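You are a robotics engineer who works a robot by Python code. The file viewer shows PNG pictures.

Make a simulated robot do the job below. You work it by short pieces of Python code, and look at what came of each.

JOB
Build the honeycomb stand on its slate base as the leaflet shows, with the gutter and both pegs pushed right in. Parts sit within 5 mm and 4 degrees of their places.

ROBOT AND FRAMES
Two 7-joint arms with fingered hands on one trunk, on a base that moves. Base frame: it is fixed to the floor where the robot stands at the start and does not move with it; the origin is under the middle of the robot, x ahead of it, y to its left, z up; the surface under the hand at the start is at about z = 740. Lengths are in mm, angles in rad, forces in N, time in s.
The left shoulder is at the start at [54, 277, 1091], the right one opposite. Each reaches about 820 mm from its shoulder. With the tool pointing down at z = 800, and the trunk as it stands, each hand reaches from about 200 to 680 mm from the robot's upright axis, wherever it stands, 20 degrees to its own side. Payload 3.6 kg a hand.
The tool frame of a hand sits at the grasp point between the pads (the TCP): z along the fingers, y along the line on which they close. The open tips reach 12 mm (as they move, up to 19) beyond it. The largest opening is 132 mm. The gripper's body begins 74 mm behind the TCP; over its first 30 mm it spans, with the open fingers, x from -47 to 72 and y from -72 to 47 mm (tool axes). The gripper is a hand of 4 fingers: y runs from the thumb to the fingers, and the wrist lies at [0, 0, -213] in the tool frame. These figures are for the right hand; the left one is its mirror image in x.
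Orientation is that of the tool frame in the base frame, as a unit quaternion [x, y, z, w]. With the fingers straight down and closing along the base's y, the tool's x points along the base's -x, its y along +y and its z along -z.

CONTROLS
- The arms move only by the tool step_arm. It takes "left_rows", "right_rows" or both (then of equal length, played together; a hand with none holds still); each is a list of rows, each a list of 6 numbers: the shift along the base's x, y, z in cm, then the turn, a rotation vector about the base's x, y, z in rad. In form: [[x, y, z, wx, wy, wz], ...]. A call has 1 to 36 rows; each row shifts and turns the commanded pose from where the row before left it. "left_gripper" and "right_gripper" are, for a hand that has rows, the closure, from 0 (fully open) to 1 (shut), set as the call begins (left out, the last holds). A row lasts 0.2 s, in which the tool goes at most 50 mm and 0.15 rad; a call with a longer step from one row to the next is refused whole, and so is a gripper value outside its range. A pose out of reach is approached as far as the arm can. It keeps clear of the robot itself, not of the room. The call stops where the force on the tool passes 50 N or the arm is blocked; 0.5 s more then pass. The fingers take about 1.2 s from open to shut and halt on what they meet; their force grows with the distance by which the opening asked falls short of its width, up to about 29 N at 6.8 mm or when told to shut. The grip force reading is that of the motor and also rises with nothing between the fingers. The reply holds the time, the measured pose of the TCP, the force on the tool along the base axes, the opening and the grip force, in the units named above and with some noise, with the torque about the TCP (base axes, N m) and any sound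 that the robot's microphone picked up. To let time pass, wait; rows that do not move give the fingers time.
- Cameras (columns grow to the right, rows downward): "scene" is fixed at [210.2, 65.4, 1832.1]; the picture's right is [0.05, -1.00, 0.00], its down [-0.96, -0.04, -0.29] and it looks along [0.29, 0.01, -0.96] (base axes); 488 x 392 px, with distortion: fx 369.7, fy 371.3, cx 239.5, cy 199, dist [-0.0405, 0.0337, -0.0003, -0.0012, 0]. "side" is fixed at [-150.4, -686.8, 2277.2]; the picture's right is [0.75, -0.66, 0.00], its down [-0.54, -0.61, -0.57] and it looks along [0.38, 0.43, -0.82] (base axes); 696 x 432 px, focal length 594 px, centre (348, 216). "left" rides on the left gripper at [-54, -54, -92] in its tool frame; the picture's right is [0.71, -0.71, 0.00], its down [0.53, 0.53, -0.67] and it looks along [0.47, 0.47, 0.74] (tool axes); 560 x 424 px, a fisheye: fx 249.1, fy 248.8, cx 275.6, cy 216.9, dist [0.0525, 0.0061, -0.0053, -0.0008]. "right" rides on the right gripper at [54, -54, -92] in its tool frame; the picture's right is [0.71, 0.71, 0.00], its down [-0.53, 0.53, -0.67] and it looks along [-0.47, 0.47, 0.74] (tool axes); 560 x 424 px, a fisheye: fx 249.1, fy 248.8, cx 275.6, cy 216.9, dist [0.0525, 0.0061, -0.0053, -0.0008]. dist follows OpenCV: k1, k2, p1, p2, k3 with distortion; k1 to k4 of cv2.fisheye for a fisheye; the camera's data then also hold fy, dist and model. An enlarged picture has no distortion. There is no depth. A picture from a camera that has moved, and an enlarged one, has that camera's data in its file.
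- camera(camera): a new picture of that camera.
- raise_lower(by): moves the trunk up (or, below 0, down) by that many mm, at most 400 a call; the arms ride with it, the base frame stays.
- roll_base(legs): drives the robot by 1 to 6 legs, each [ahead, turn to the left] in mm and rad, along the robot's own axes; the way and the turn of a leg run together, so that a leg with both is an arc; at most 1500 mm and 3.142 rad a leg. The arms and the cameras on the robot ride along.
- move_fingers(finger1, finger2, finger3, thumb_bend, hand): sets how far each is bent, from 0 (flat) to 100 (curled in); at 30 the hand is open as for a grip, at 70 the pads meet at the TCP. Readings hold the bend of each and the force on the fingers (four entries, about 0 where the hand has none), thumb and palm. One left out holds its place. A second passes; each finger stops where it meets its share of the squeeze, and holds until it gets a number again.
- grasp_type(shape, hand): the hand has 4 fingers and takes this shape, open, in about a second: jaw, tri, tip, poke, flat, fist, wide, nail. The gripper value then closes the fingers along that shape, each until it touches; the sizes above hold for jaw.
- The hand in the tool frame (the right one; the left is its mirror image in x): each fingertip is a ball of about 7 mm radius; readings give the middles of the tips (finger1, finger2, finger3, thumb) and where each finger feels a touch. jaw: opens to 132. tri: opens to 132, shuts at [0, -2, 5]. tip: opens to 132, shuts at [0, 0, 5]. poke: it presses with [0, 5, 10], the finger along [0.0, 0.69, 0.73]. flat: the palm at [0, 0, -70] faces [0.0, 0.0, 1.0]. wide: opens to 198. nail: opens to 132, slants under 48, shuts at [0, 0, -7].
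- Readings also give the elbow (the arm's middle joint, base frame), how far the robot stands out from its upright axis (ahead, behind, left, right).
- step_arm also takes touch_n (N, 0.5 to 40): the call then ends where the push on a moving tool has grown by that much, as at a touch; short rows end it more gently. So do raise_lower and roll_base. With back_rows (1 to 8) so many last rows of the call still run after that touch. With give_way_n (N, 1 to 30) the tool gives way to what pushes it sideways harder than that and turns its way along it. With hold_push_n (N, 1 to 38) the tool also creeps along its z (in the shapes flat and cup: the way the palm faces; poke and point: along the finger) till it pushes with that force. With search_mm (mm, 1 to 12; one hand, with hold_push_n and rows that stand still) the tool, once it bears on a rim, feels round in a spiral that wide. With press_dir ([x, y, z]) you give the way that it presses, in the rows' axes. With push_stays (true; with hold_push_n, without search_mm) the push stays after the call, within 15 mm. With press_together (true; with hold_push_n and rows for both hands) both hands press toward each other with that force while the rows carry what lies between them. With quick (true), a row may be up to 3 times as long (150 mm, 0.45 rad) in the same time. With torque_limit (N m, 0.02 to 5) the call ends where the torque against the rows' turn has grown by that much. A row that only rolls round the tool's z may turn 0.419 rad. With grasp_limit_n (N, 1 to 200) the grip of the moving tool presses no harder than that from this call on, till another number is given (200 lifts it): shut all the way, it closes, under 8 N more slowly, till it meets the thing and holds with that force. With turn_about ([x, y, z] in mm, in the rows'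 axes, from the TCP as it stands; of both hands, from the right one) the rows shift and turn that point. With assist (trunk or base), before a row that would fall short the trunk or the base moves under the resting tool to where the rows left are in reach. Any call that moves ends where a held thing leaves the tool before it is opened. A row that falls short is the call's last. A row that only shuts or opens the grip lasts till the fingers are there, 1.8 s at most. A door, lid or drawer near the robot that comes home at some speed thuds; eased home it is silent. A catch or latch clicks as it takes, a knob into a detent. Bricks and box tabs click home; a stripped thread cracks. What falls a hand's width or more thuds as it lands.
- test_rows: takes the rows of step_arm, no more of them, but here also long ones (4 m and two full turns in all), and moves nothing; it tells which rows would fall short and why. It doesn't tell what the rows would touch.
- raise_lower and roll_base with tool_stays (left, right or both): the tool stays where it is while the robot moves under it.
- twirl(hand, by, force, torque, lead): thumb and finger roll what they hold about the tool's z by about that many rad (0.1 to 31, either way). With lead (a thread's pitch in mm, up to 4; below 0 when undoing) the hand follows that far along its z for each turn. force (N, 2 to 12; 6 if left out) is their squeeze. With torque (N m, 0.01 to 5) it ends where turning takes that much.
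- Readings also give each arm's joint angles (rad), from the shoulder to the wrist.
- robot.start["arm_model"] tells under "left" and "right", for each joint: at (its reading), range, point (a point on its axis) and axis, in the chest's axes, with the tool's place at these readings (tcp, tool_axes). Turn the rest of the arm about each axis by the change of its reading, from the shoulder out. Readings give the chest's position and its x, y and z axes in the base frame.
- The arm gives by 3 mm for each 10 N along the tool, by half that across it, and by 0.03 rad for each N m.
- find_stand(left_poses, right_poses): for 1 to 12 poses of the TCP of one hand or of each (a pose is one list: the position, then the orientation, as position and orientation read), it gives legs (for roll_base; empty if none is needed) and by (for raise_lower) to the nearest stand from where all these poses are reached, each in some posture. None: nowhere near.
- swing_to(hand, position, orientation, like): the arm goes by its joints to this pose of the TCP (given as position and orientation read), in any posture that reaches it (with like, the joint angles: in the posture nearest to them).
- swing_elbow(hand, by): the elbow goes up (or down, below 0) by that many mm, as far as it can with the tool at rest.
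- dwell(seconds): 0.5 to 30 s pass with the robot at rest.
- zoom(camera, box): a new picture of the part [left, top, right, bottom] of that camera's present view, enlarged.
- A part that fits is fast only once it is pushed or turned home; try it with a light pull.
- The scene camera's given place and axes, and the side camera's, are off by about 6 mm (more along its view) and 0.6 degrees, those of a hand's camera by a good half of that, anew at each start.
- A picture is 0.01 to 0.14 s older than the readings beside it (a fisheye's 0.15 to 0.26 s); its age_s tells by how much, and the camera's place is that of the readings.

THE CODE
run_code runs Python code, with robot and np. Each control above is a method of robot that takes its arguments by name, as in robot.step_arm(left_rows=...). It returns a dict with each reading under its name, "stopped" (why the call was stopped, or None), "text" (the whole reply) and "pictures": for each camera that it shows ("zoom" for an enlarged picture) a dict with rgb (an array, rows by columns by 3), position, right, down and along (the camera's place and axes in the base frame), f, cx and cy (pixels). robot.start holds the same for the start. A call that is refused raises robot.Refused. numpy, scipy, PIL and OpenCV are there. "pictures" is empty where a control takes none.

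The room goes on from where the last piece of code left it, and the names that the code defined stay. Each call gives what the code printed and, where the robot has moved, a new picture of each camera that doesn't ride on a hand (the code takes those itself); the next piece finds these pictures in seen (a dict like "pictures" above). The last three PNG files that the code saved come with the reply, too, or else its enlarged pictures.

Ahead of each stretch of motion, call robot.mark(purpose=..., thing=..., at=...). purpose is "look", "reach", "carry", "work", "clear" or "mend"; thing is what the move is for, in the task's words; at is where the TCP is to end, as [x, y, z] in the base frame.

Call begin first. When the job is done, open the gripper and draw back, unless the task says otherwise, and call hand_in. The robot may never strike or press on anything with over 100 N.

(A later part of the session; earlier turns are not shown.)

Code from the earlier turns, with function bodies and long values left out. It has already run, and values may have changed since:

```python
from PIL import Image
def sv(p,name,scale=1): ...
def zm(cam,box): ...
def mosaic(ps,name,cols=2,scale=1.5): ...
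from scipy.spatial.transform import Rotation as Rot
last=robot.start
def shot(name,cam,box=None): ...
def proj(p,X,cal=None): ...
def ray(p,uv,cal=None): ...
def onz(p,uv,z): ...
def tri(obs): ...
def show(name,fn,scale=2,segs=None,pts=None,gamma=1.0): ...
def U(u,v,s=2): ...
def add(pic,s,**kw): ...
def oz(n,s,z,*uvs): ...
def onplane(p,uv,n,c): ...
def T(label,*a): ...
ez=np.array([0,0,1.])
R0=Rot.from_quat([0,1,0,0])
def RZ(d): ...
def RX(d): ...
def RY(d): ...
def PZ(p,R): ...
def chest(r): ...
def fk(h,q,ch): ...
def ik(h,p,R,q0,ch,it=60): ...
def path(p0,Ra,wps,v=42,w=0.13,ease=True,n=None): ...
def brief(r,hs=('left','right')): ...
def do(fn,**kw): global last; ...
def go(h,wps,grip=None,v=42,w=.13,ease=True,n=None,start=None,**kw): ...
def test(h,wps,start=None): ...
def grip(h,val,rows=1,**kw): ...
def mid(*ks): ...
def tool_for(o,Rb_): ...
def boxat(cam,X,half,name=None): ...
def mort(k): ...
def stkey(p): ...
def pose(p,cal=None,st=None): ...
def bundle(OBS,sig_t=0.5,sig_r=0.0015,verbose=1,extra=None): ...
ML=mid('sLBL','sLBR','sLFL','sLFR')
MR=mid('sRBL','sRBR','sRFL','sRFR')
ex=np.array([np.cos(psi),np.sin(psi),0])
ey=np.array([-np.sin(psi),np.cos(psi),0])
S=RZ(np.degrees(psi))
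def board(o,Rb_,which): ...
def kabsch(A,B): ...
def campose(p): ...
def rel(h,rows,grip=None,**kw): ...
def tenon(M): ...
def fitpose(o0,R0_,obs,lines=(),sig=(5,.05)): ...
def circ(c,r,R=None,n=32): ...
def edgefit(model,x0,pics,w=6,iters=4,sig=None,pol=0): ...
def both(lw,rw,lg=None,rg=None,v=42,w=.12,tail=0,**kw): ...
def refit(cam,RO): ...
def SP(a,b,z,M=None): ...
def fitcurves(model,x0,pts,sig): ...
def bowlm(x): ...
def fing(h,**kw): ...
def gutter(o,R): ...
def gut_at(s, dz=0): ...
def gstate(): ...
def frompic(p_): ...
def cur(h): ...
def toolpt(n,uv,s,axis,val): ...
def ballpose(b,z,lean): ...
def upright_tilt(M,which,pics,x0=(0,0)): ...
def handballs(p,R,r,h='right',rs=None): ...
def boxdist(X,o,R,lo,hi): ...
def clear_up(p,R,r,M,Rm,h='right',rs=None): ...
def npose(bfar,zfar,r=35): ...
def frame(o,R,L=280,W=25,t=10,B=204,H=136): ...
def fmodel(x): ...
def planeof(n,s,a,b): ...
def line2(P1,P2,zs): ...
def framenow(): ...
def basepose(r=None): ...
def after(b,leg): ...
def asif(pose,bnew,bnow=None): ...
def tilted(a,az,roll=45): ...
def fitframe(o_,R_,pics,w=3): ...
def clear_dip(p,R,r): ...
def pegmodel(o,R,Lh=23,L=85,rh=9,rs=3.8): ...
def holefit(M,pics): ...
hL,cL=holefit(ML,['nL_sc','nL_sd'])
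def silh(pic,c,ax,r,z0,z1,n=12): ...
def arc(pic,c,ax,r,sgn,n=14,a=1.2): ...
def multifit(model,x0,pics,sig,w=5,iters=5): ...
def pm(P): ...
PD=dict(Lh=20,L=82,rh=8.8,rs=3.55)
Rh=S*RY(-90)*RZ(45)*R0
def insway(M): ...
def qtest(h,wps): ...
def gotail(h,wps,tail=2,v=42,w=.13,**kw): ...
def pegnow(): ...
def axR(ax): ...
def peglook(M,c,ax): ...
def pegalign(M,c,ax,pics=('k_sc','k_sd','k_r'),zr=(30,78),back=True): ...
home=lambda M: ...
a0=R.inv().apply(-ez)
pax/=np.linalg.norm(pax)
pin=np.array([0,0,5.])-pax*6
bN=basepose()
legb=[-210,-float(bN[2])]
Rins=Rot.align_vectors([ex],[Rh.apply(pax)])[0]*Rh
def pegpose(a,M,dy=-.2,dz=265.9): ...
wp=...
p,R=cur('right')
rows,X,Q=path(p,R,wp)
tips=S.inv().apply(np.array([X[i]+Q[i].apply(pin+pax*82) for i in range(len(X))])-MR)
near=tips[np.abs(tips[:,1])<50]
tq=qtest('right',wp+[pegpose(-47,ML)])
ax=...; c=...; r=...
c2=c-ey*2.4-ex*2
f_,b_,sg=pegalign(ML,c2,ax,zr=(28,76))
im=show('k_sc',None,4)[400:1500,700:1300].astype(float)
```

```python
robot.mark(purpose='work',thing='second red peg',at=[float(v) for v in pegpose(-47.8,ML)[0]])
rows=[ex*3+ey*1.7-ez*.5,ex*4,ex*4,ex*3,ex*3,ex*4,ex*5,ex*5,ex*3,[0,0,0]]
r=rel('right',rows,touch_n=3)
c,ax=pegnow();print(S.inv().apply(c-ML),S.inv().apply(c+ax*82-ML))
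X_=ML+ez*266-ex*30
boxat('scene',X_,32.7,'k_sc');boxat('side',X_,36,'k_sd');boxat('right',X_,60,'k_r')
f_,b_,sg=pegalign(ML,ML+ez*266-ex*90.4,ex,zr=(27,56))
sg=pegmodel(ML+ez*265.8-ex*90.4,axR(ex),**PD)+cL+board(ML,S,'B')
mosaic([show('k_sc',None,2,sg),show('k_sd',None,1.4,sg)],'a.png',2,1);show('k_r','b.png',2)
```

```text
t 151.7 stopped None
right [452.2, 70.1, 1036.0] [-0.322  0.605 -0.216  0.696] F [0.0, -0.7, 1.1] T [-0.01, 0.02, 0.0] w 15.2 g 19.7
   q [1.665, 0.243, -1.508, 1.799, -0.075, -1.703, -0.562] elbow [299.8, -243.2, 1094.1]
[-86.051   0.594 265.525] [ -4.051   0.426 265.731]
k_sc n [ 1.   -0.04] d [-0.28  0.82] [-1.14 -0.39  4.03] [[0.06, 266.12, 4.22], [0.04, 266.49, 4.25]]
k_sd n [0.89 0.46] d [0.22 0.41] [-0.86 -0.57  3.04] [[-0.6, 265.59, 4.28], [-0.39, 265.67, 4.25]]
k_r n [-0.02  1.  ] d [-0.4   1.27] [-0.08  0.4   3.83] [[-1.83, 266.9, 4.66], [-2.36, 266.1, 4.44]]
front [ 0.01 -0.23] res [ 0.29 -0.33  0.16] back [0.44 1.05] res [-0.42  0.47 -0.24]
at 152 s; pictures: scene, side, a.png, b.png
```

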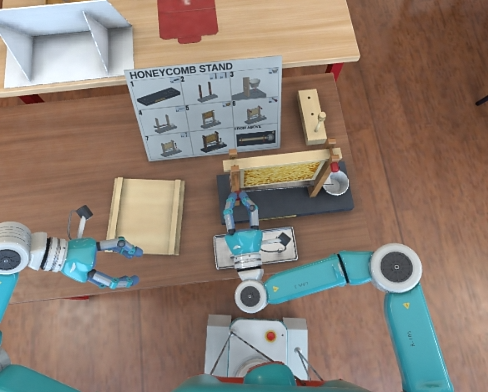

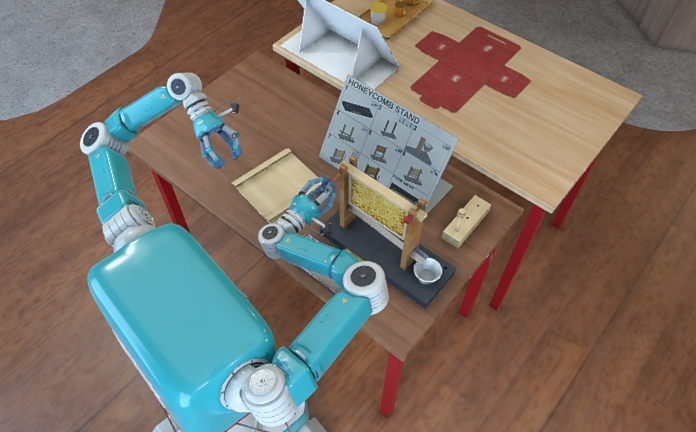

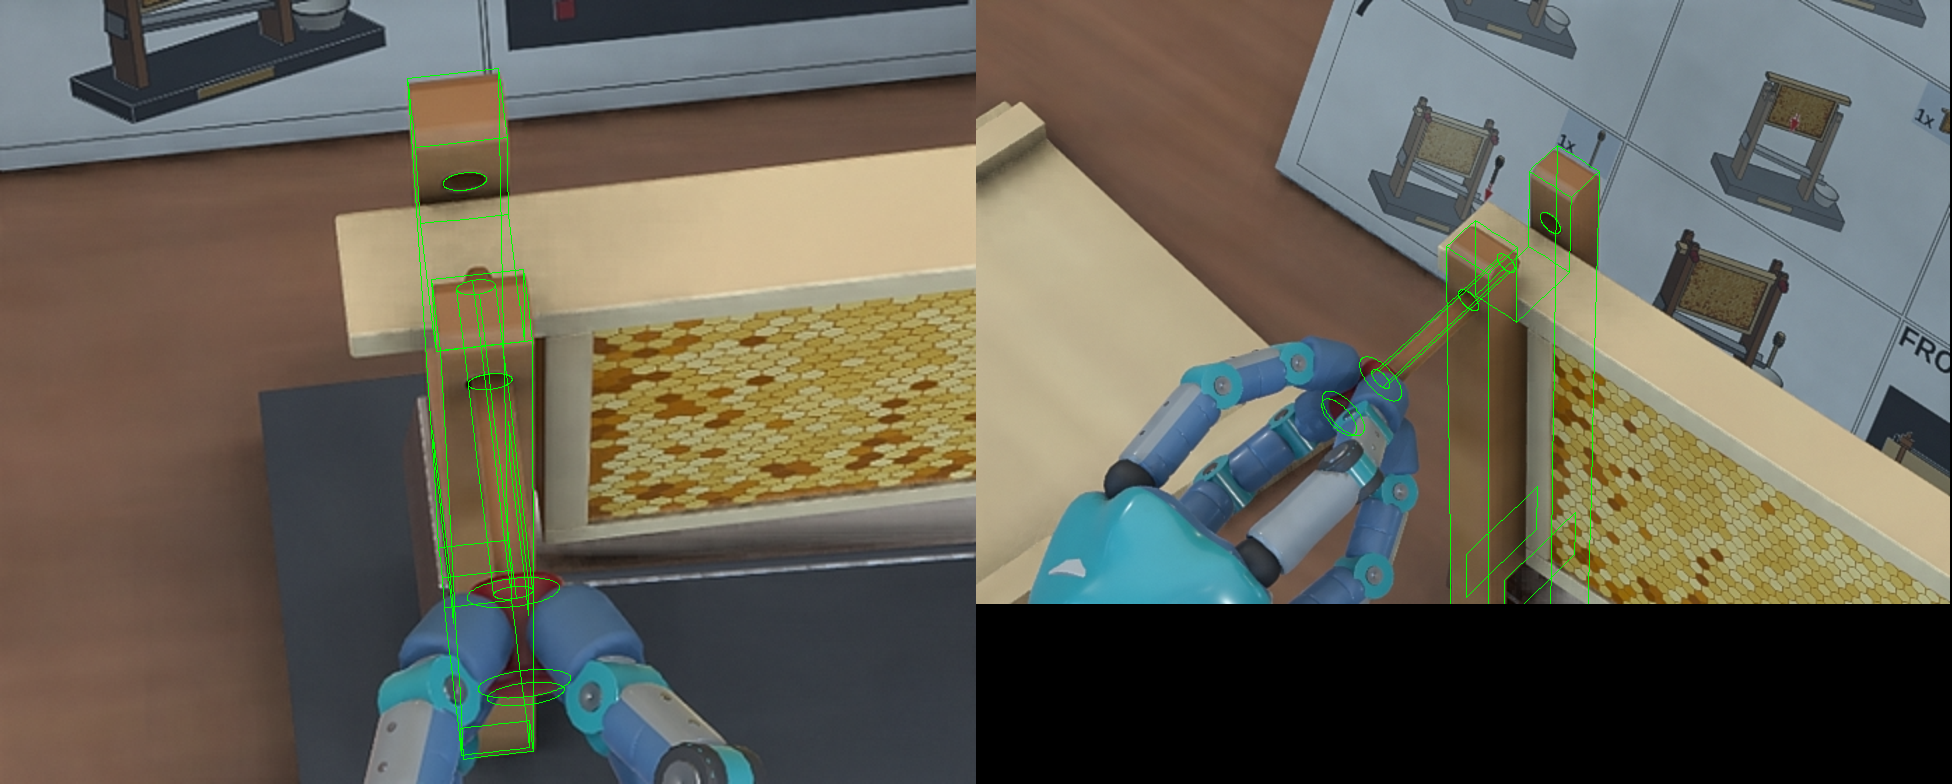

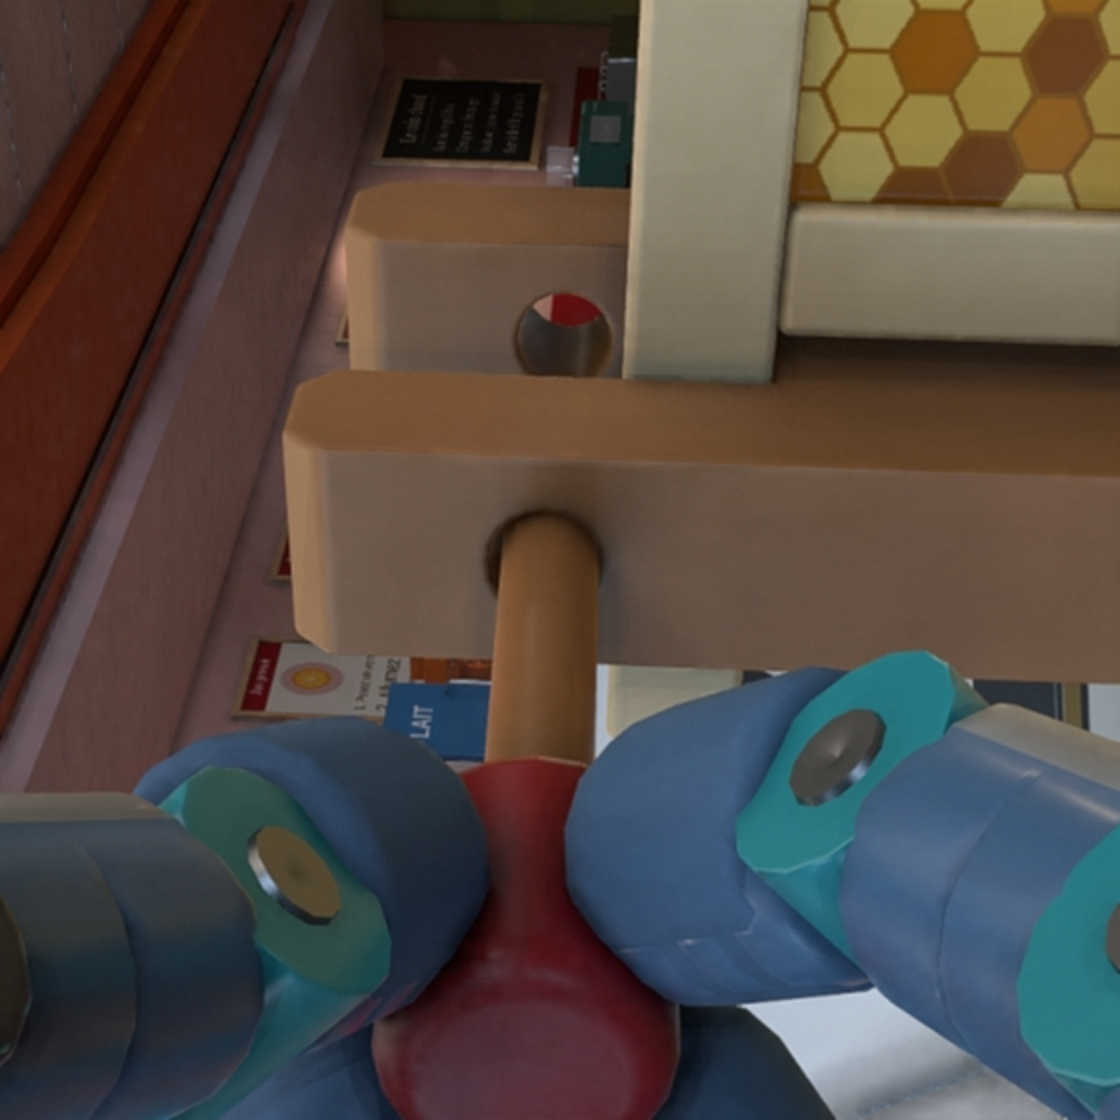

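```python
r=rel('right',[ex*4+ey*.5+ez*.3]+[ex*5]*6+[ex*3,ex*2,[0,0,0]],touch_n=3)
X_=ML+ez*266-ex*10
boxat('scene',X_,24,'k_sc');boxat('side',X_,28,'k_sd');boxat('right',ML+ez*266-ex*28,60,'k_r')
sg=home(ML)+board(ML,S,'B')
mosaic([show('k_sc',None,2,sg),show('k_sd',None,1.4,sg)],'a.png',2,1);show('k_r','b.png',2)
mosaic([show('k_sc',None,2),show('k_sd',None,1.4)],'c.png',2,1)
```

```text
t 154.2 stopped None
right [488.9, 78.4, 1037.7] [-0.322  0.605 -0.216  0.696] F [-0.4, -0.8, 0.1] T [-0.03, 0.01, 0.0] w 15.3 g 20.5
   q [1.662, 0.237, -1.501, 1.663, -0.077, -1.573, -0.56] elbow [296.8, -242.2, 1093.0]
at 154 s; pictures: scene, side, a.png, b.png, c.png
```

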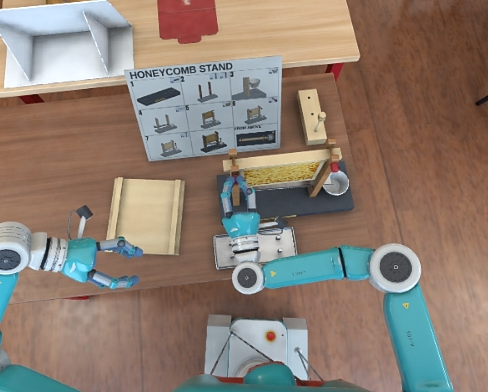

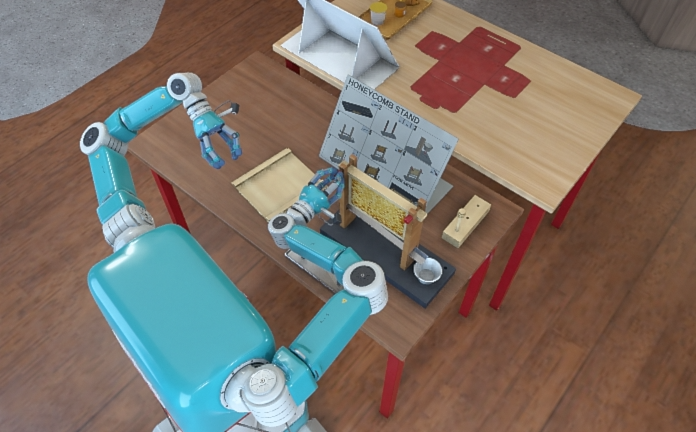

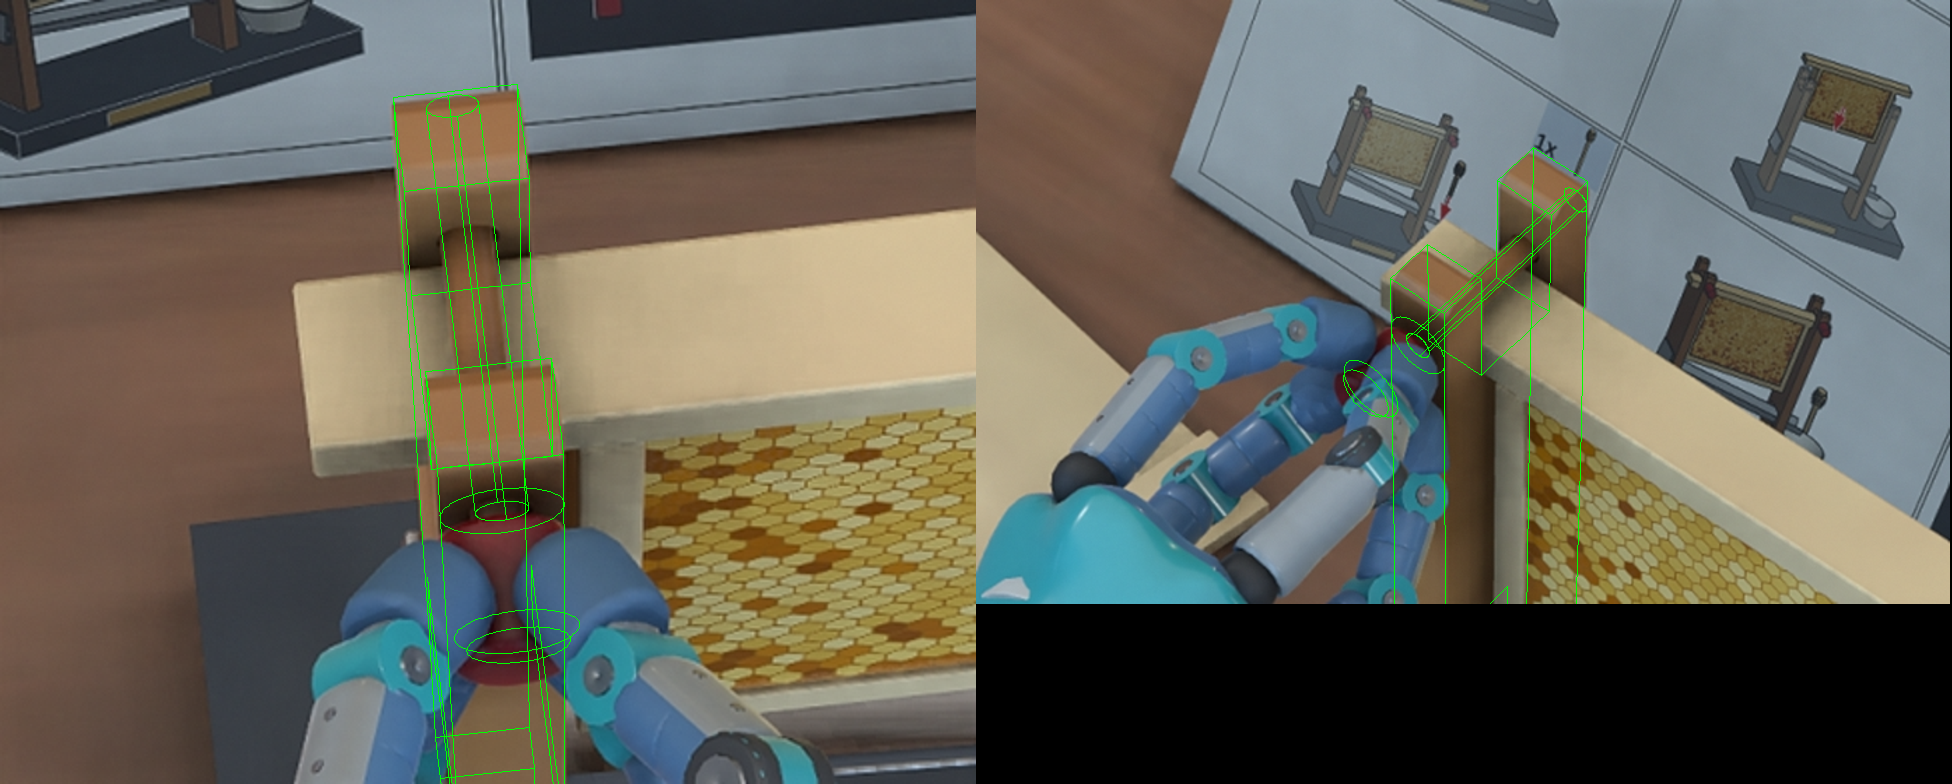

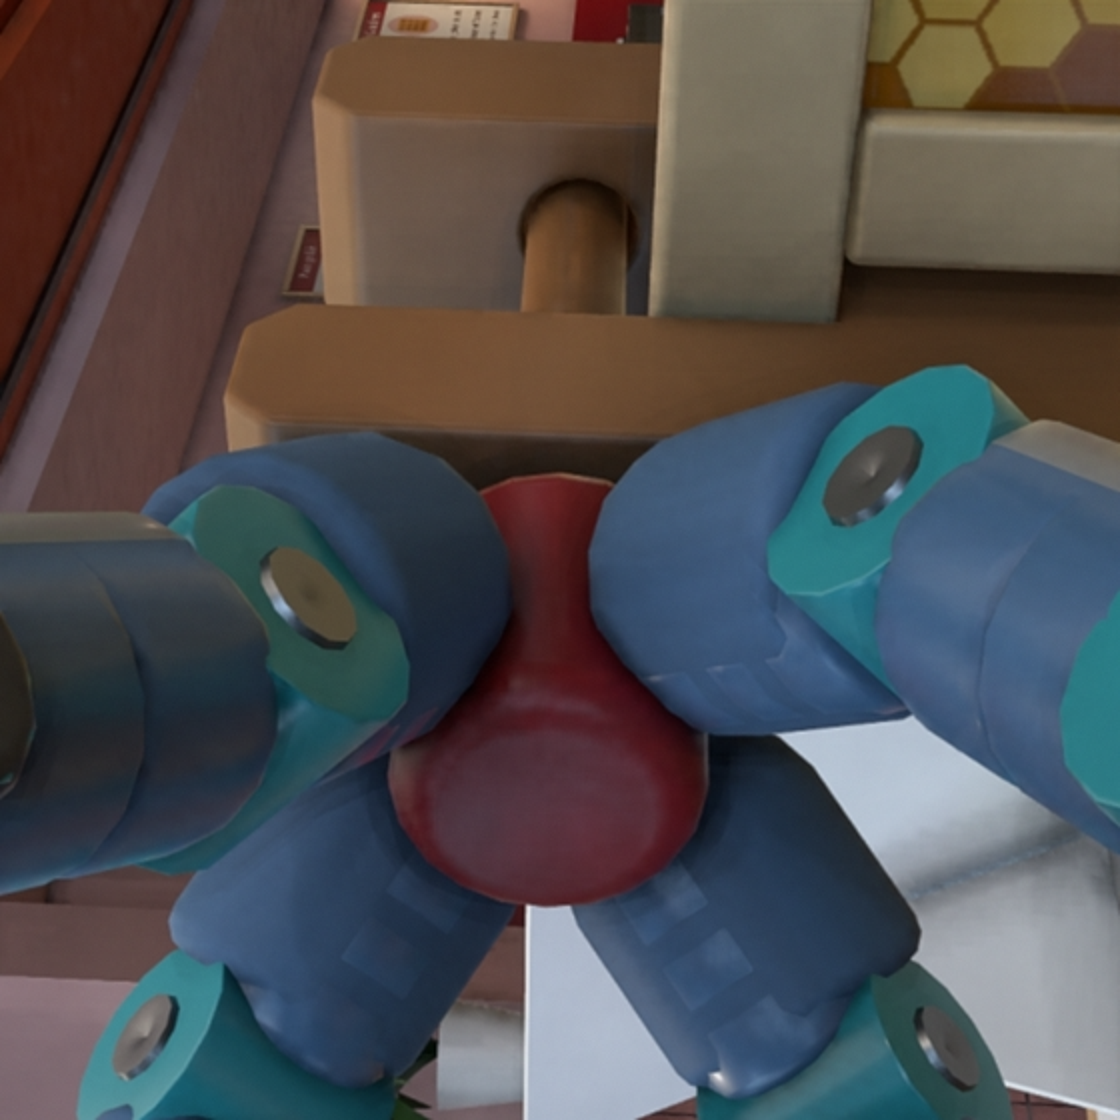

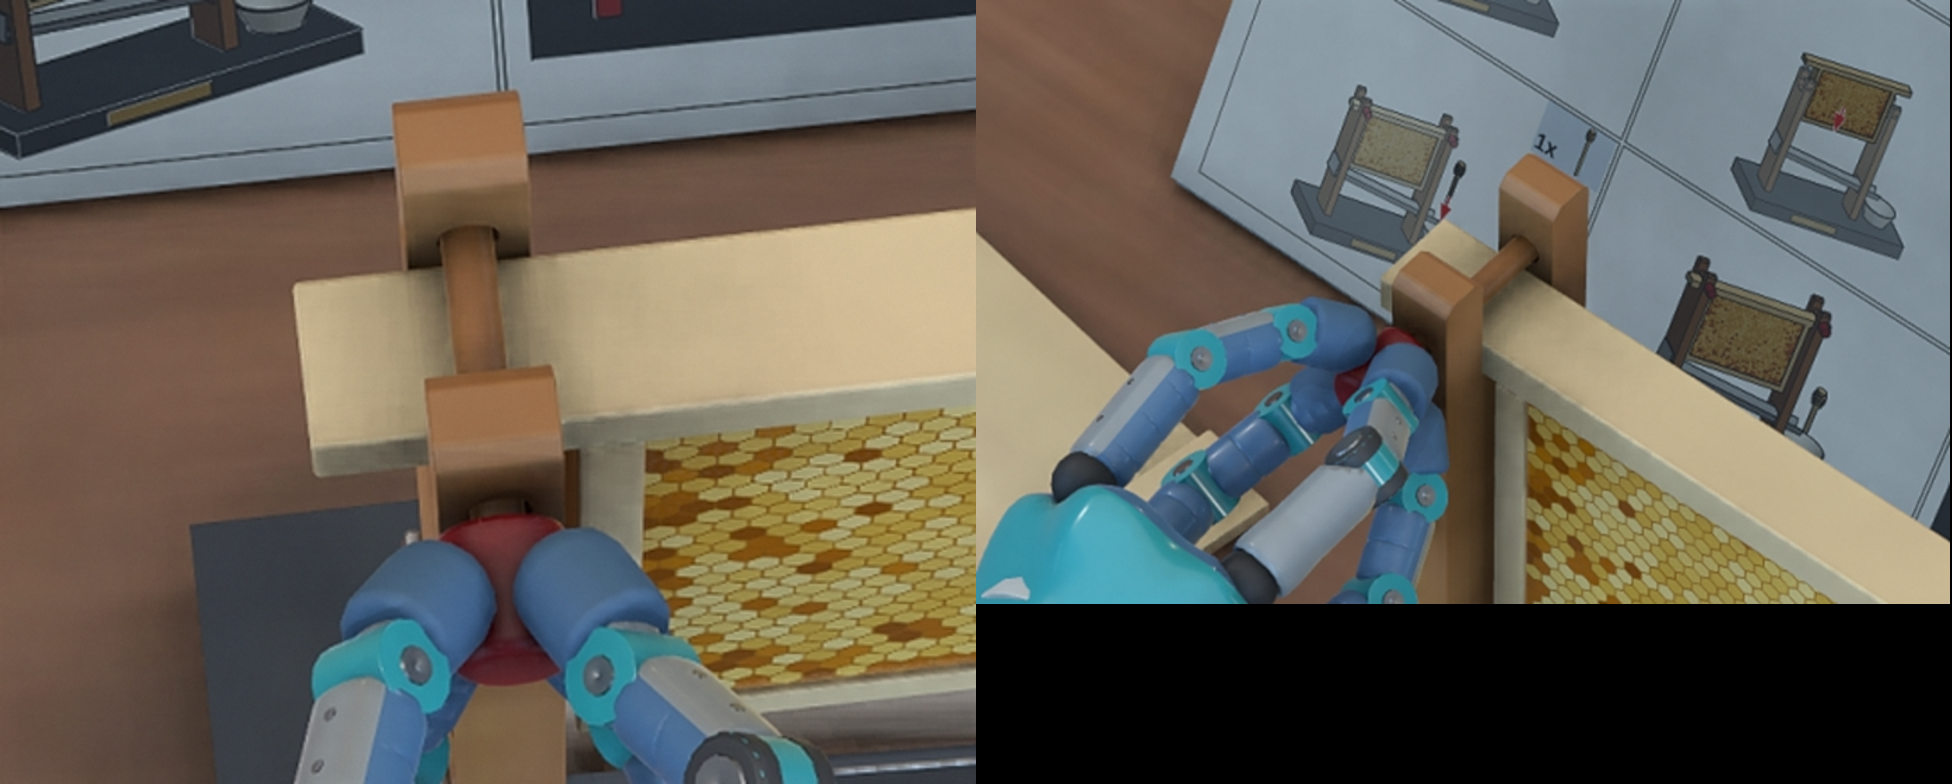

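```python
r=rel('right',[ex*2,ex*1.5,ex*1,ex*.5,[0,0,0]],touch_n=2.5)
boxat('scene',X_,24,'k_sc');boxat('side',X_,28,'k_sd');boxat('right',ML+ez*266-ex*28,60,'k_r')
mosaic([show('k_sc',None,2,sg),show('k_sd',None,1.4,sg)],'a.png',2,1);show('k_r','b.png',2)
mosaic([show('k_sc',None,2),show('k_sd',None,1.4)],'c.png',2,1)
```

```text
t 155.4 stopped stopped in row 3 (right hand): the force on the tool changed by as much as was asked; the commanded pose now lies on the row's line, as far along as the tool got
right [491.0, 77.9, 1036.9] [-0.321  0.605 -0.216  0.696] F [-1.7, 0.1, 2.8] T [0.02, -0.01, -0.02] w 15.7 g 19.9
   q [1.66, 0.236, -1.501, 1.653, -0.079, -1.564, -0.559] elbow [298.3, -242.0, 1092.0]
at 155 s; pictures: scene, side, a.png, b.png, c.png
```

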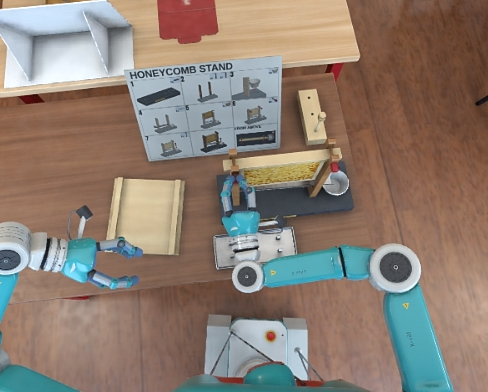

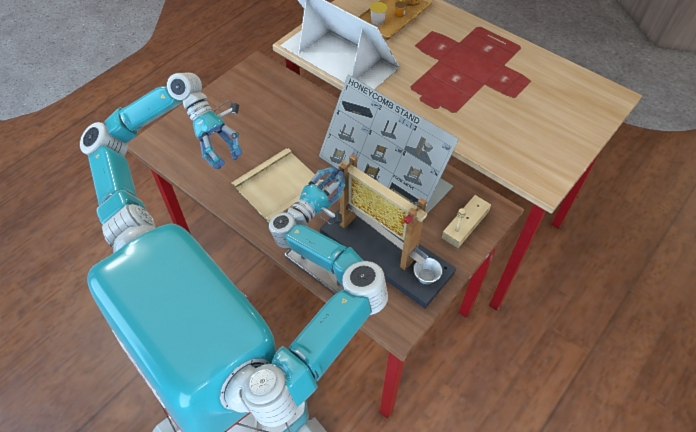

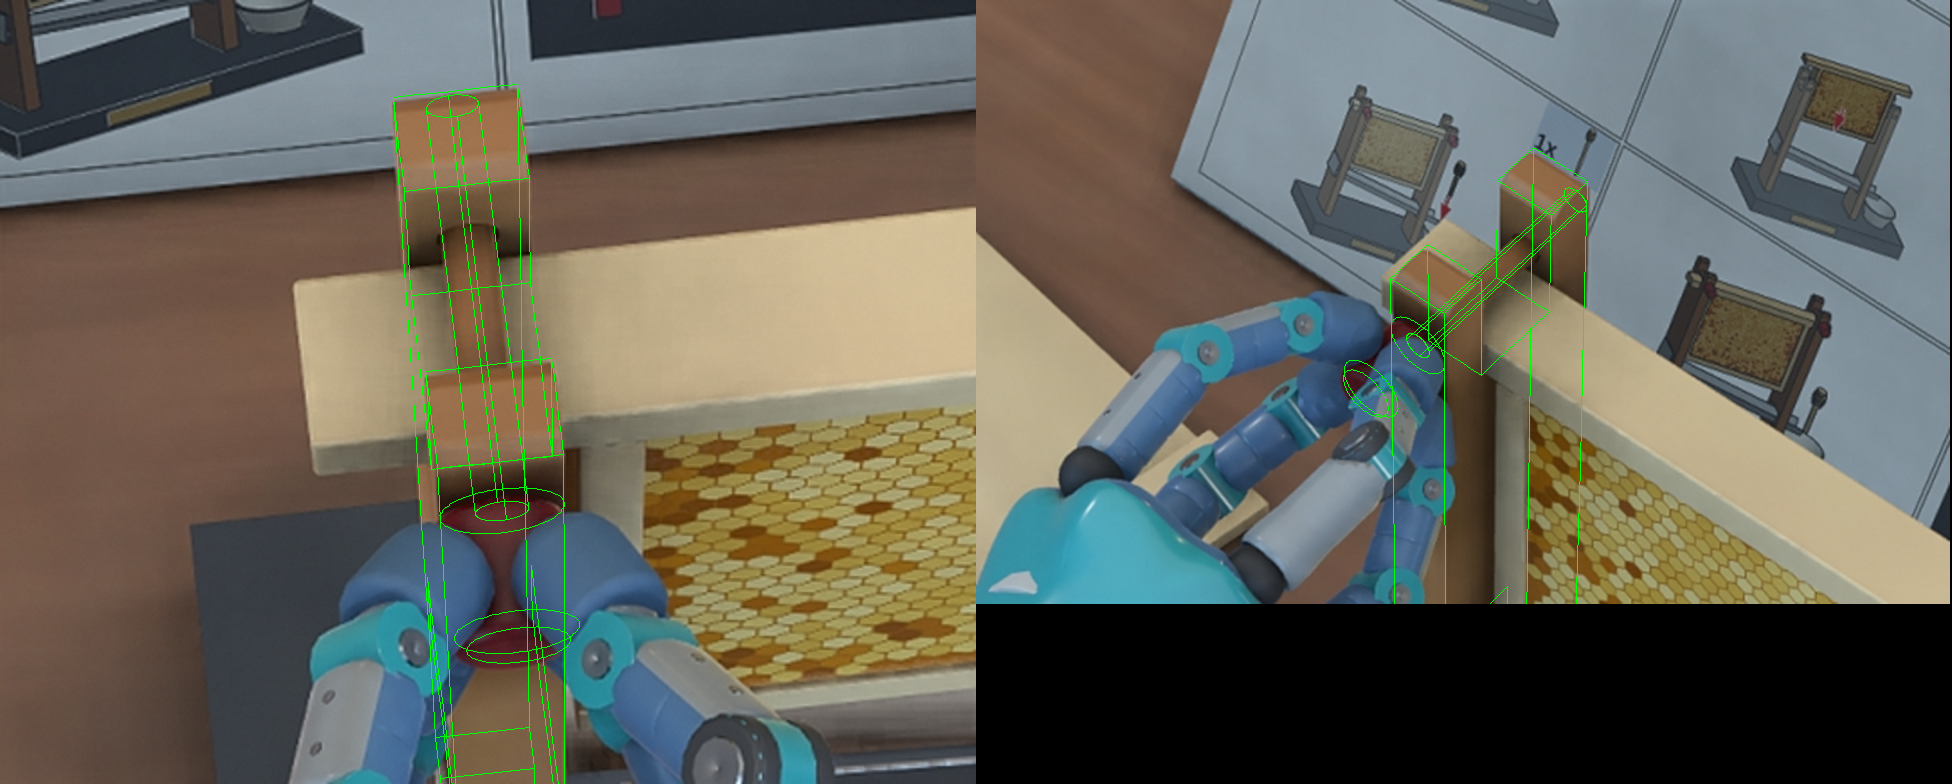

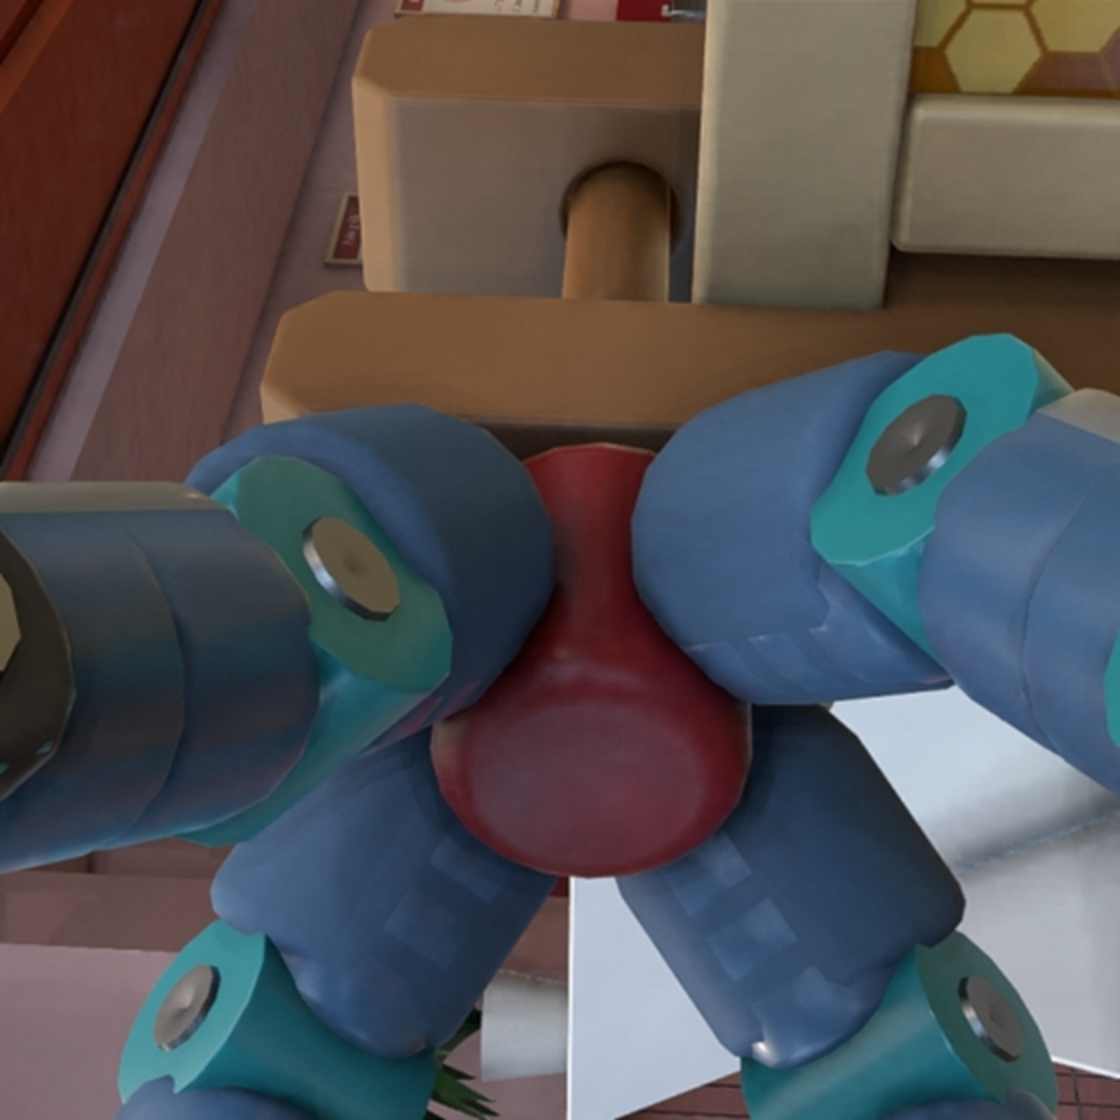

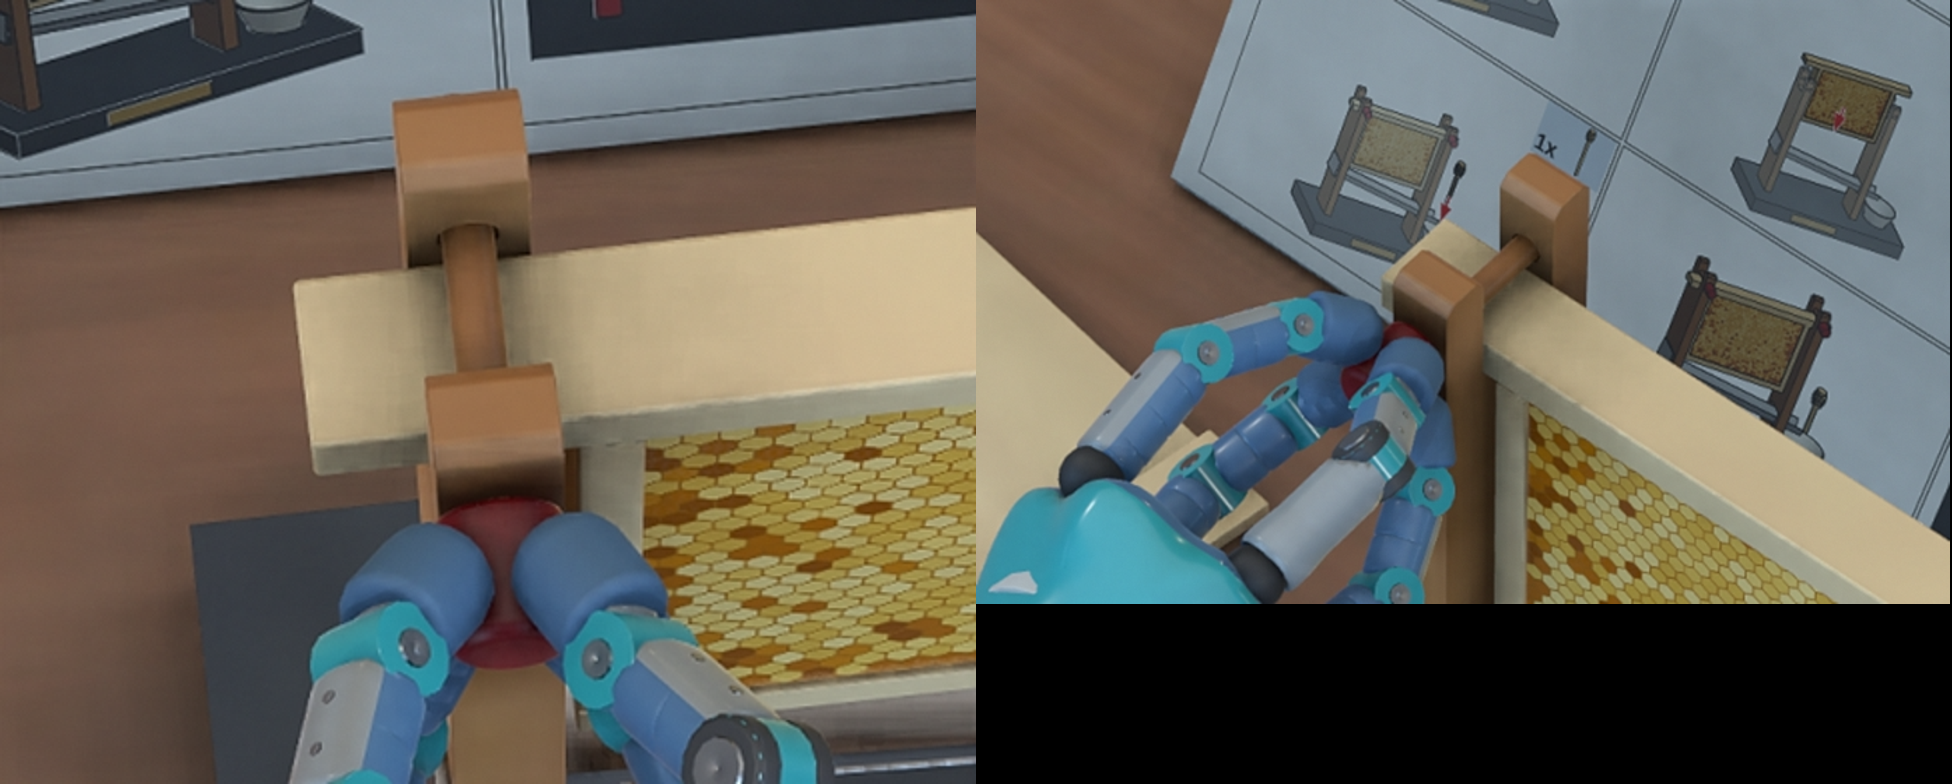

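```python
print(last['right_finger forces'],last.get('right_touch'),last['right_fingertips'])
p,R=cur('right');tp=p+R.apply(last['right_fingertips']);print(S.inv().apply(tp-ML).round(1))
boxat('left',ML+ez*266-ex*35,36,'k_l');show('k_l','a.png',2,home(ML),tp)
boxat('scene',ML+ez*266-ex*30,9,'z_l');boxat('scene',MR+ez*266-ex*30,9,'z_r')
mosaic([show('z_l',None,2,gamma=.6),show('z_r',None,2,gamma=.6)],'b.png',2,1)
shot('l0','left');show('l0','c.png',2)
```

```text
[18.5, 16.9, 18.9, 0.0, 19.8, 0.0] [[9.5, 0.3, 4.1], [0.5, 8.7, 5.1], [-8.3, -0.1, 4.7], [0.1, -9.4, 4.3]] [[12.3, -0.3, 3.7], [-0.5, 13.0, 3.7], [-11.1, 0.0, 4.8], [-0.1, -11.5, 4.3]]
[[-39.6  -6.3 255.1]
 [-40.2  12.2 254.7]
 [-40.1  10.6 271.4]
 [-40.1  -5.3 271.8]]
at 155 s; pictures: a.png, b.png, c.png
```

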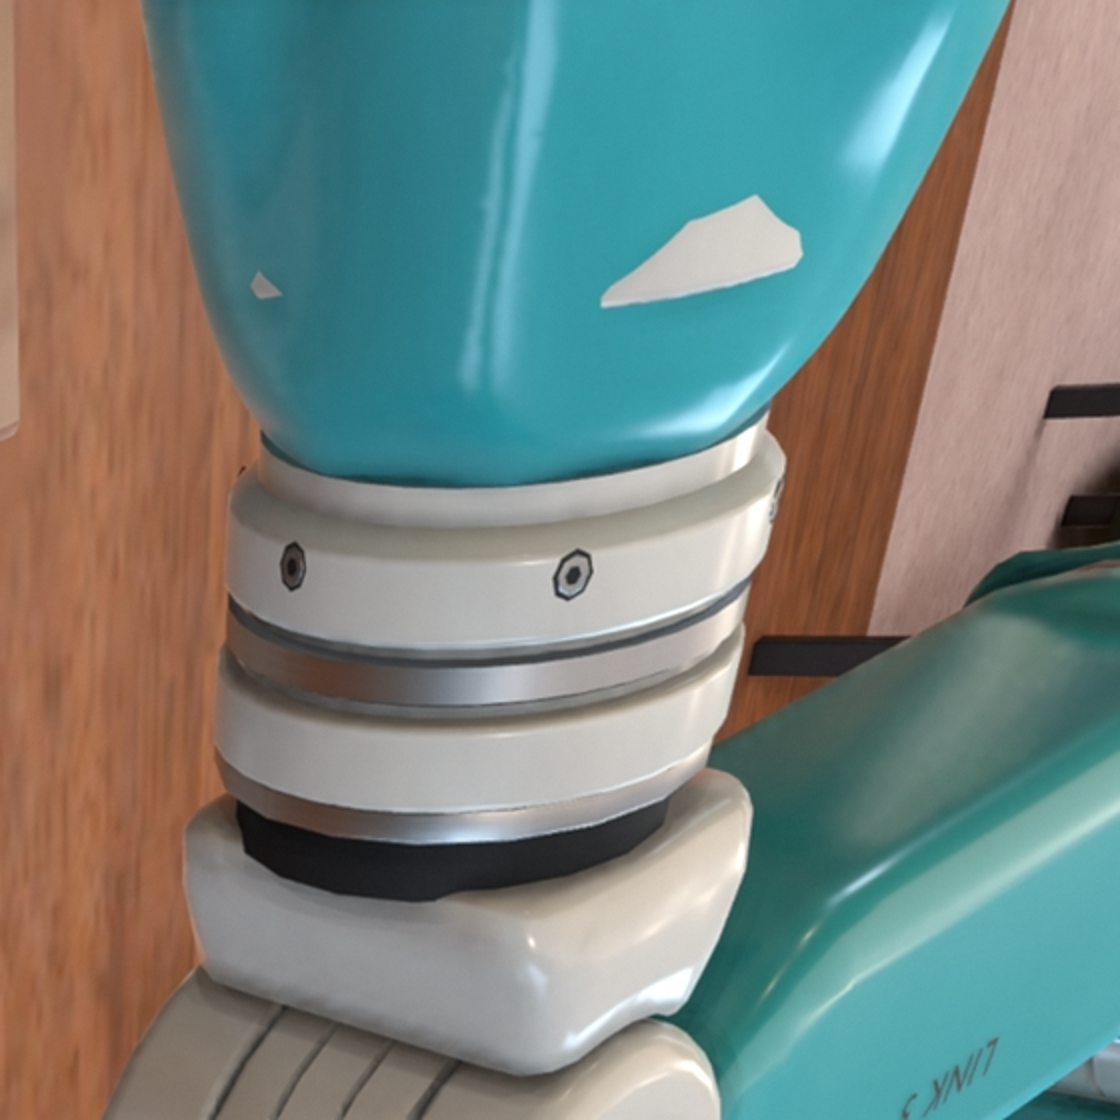

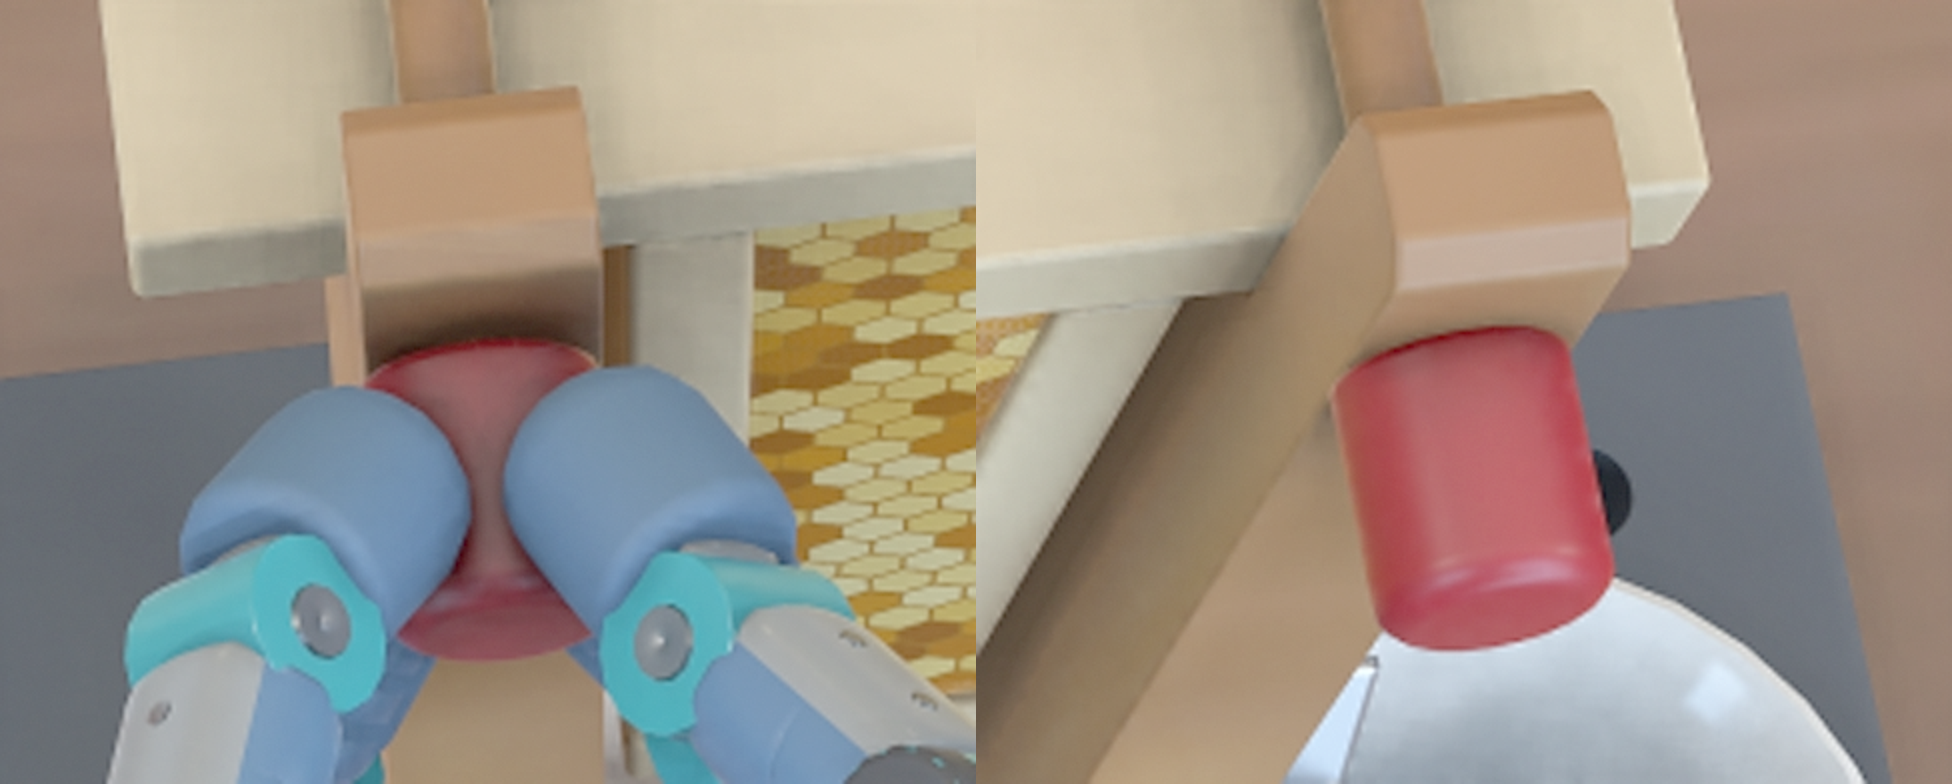

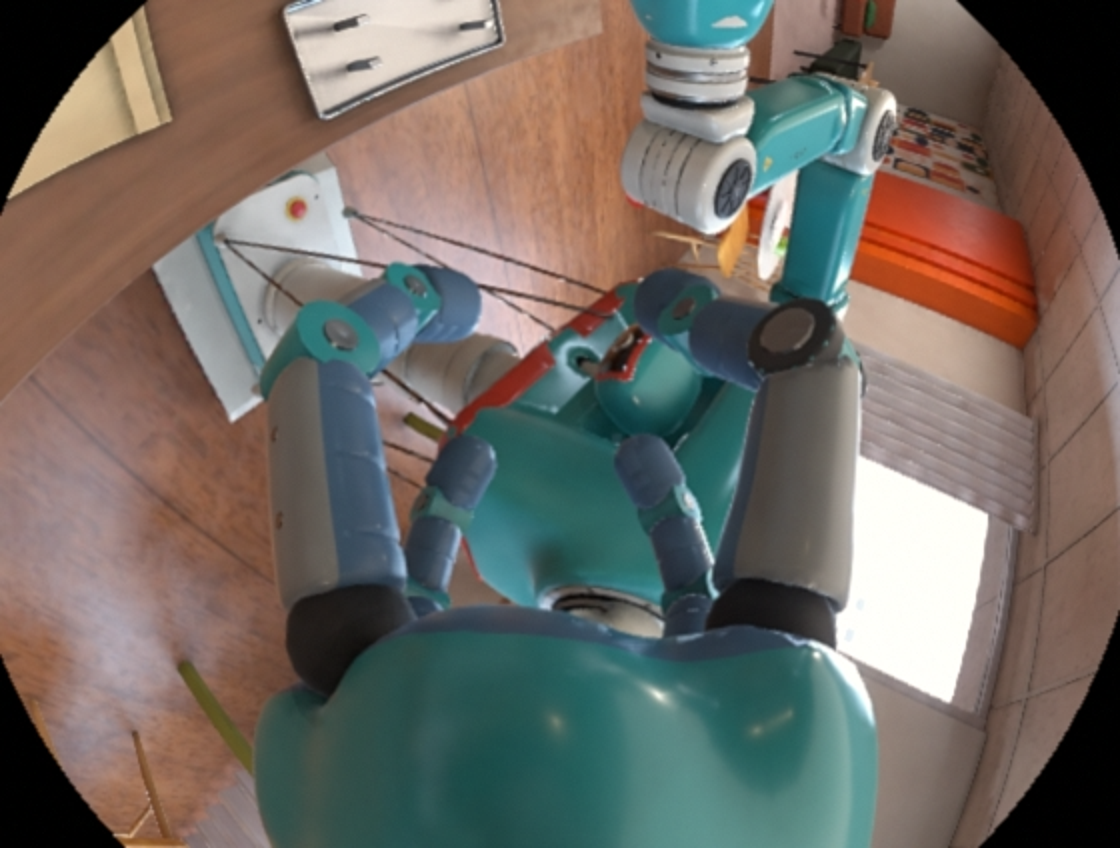

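```python
r=rel('right',[ez*.5+ex*.5,ex*.9,ex*.7,[0,0,0],[0,0,0]],touch_n=5)
print(r['right_finger forces'])
boxat('scene',X_,24,'k_sc');boxat('side',X_,28,'k_sd');boxat('right',ML+ez*266-ex*28,60,'k_r')
mosaic([show('k_sc',None,2,sg),show('k_sd',None,1.4,sg)],'a.png',2,1);show('k_r','b.png',2)
boxat('scene',ML+ez*266-ex*30,9,'z_l')
mosaic([show('z_l',None,2,gamma=.6),show('z_r',None,2,gamma=.6)],'c.png',2,1)
```

```text
t 156.9 stopped None
right [494.1, 78.4, 1037.6] [-0.323  0.605 -0.217  0.695] F [-0.3, -0.2, 0.0] T [0.01, 0.02, 0.01] w 15.7 g 20.1
   q [1.662, 0.236, -1.499, 1.646, -0.077, -1.557, -0.56] elbow [298.3, -242.0, 1092.0]
[19.0, 17.3, 18.5, 0.0, 19.1, 0.1]
at 157 s; pictures: scene, side, a.png, b.png, c.png
```

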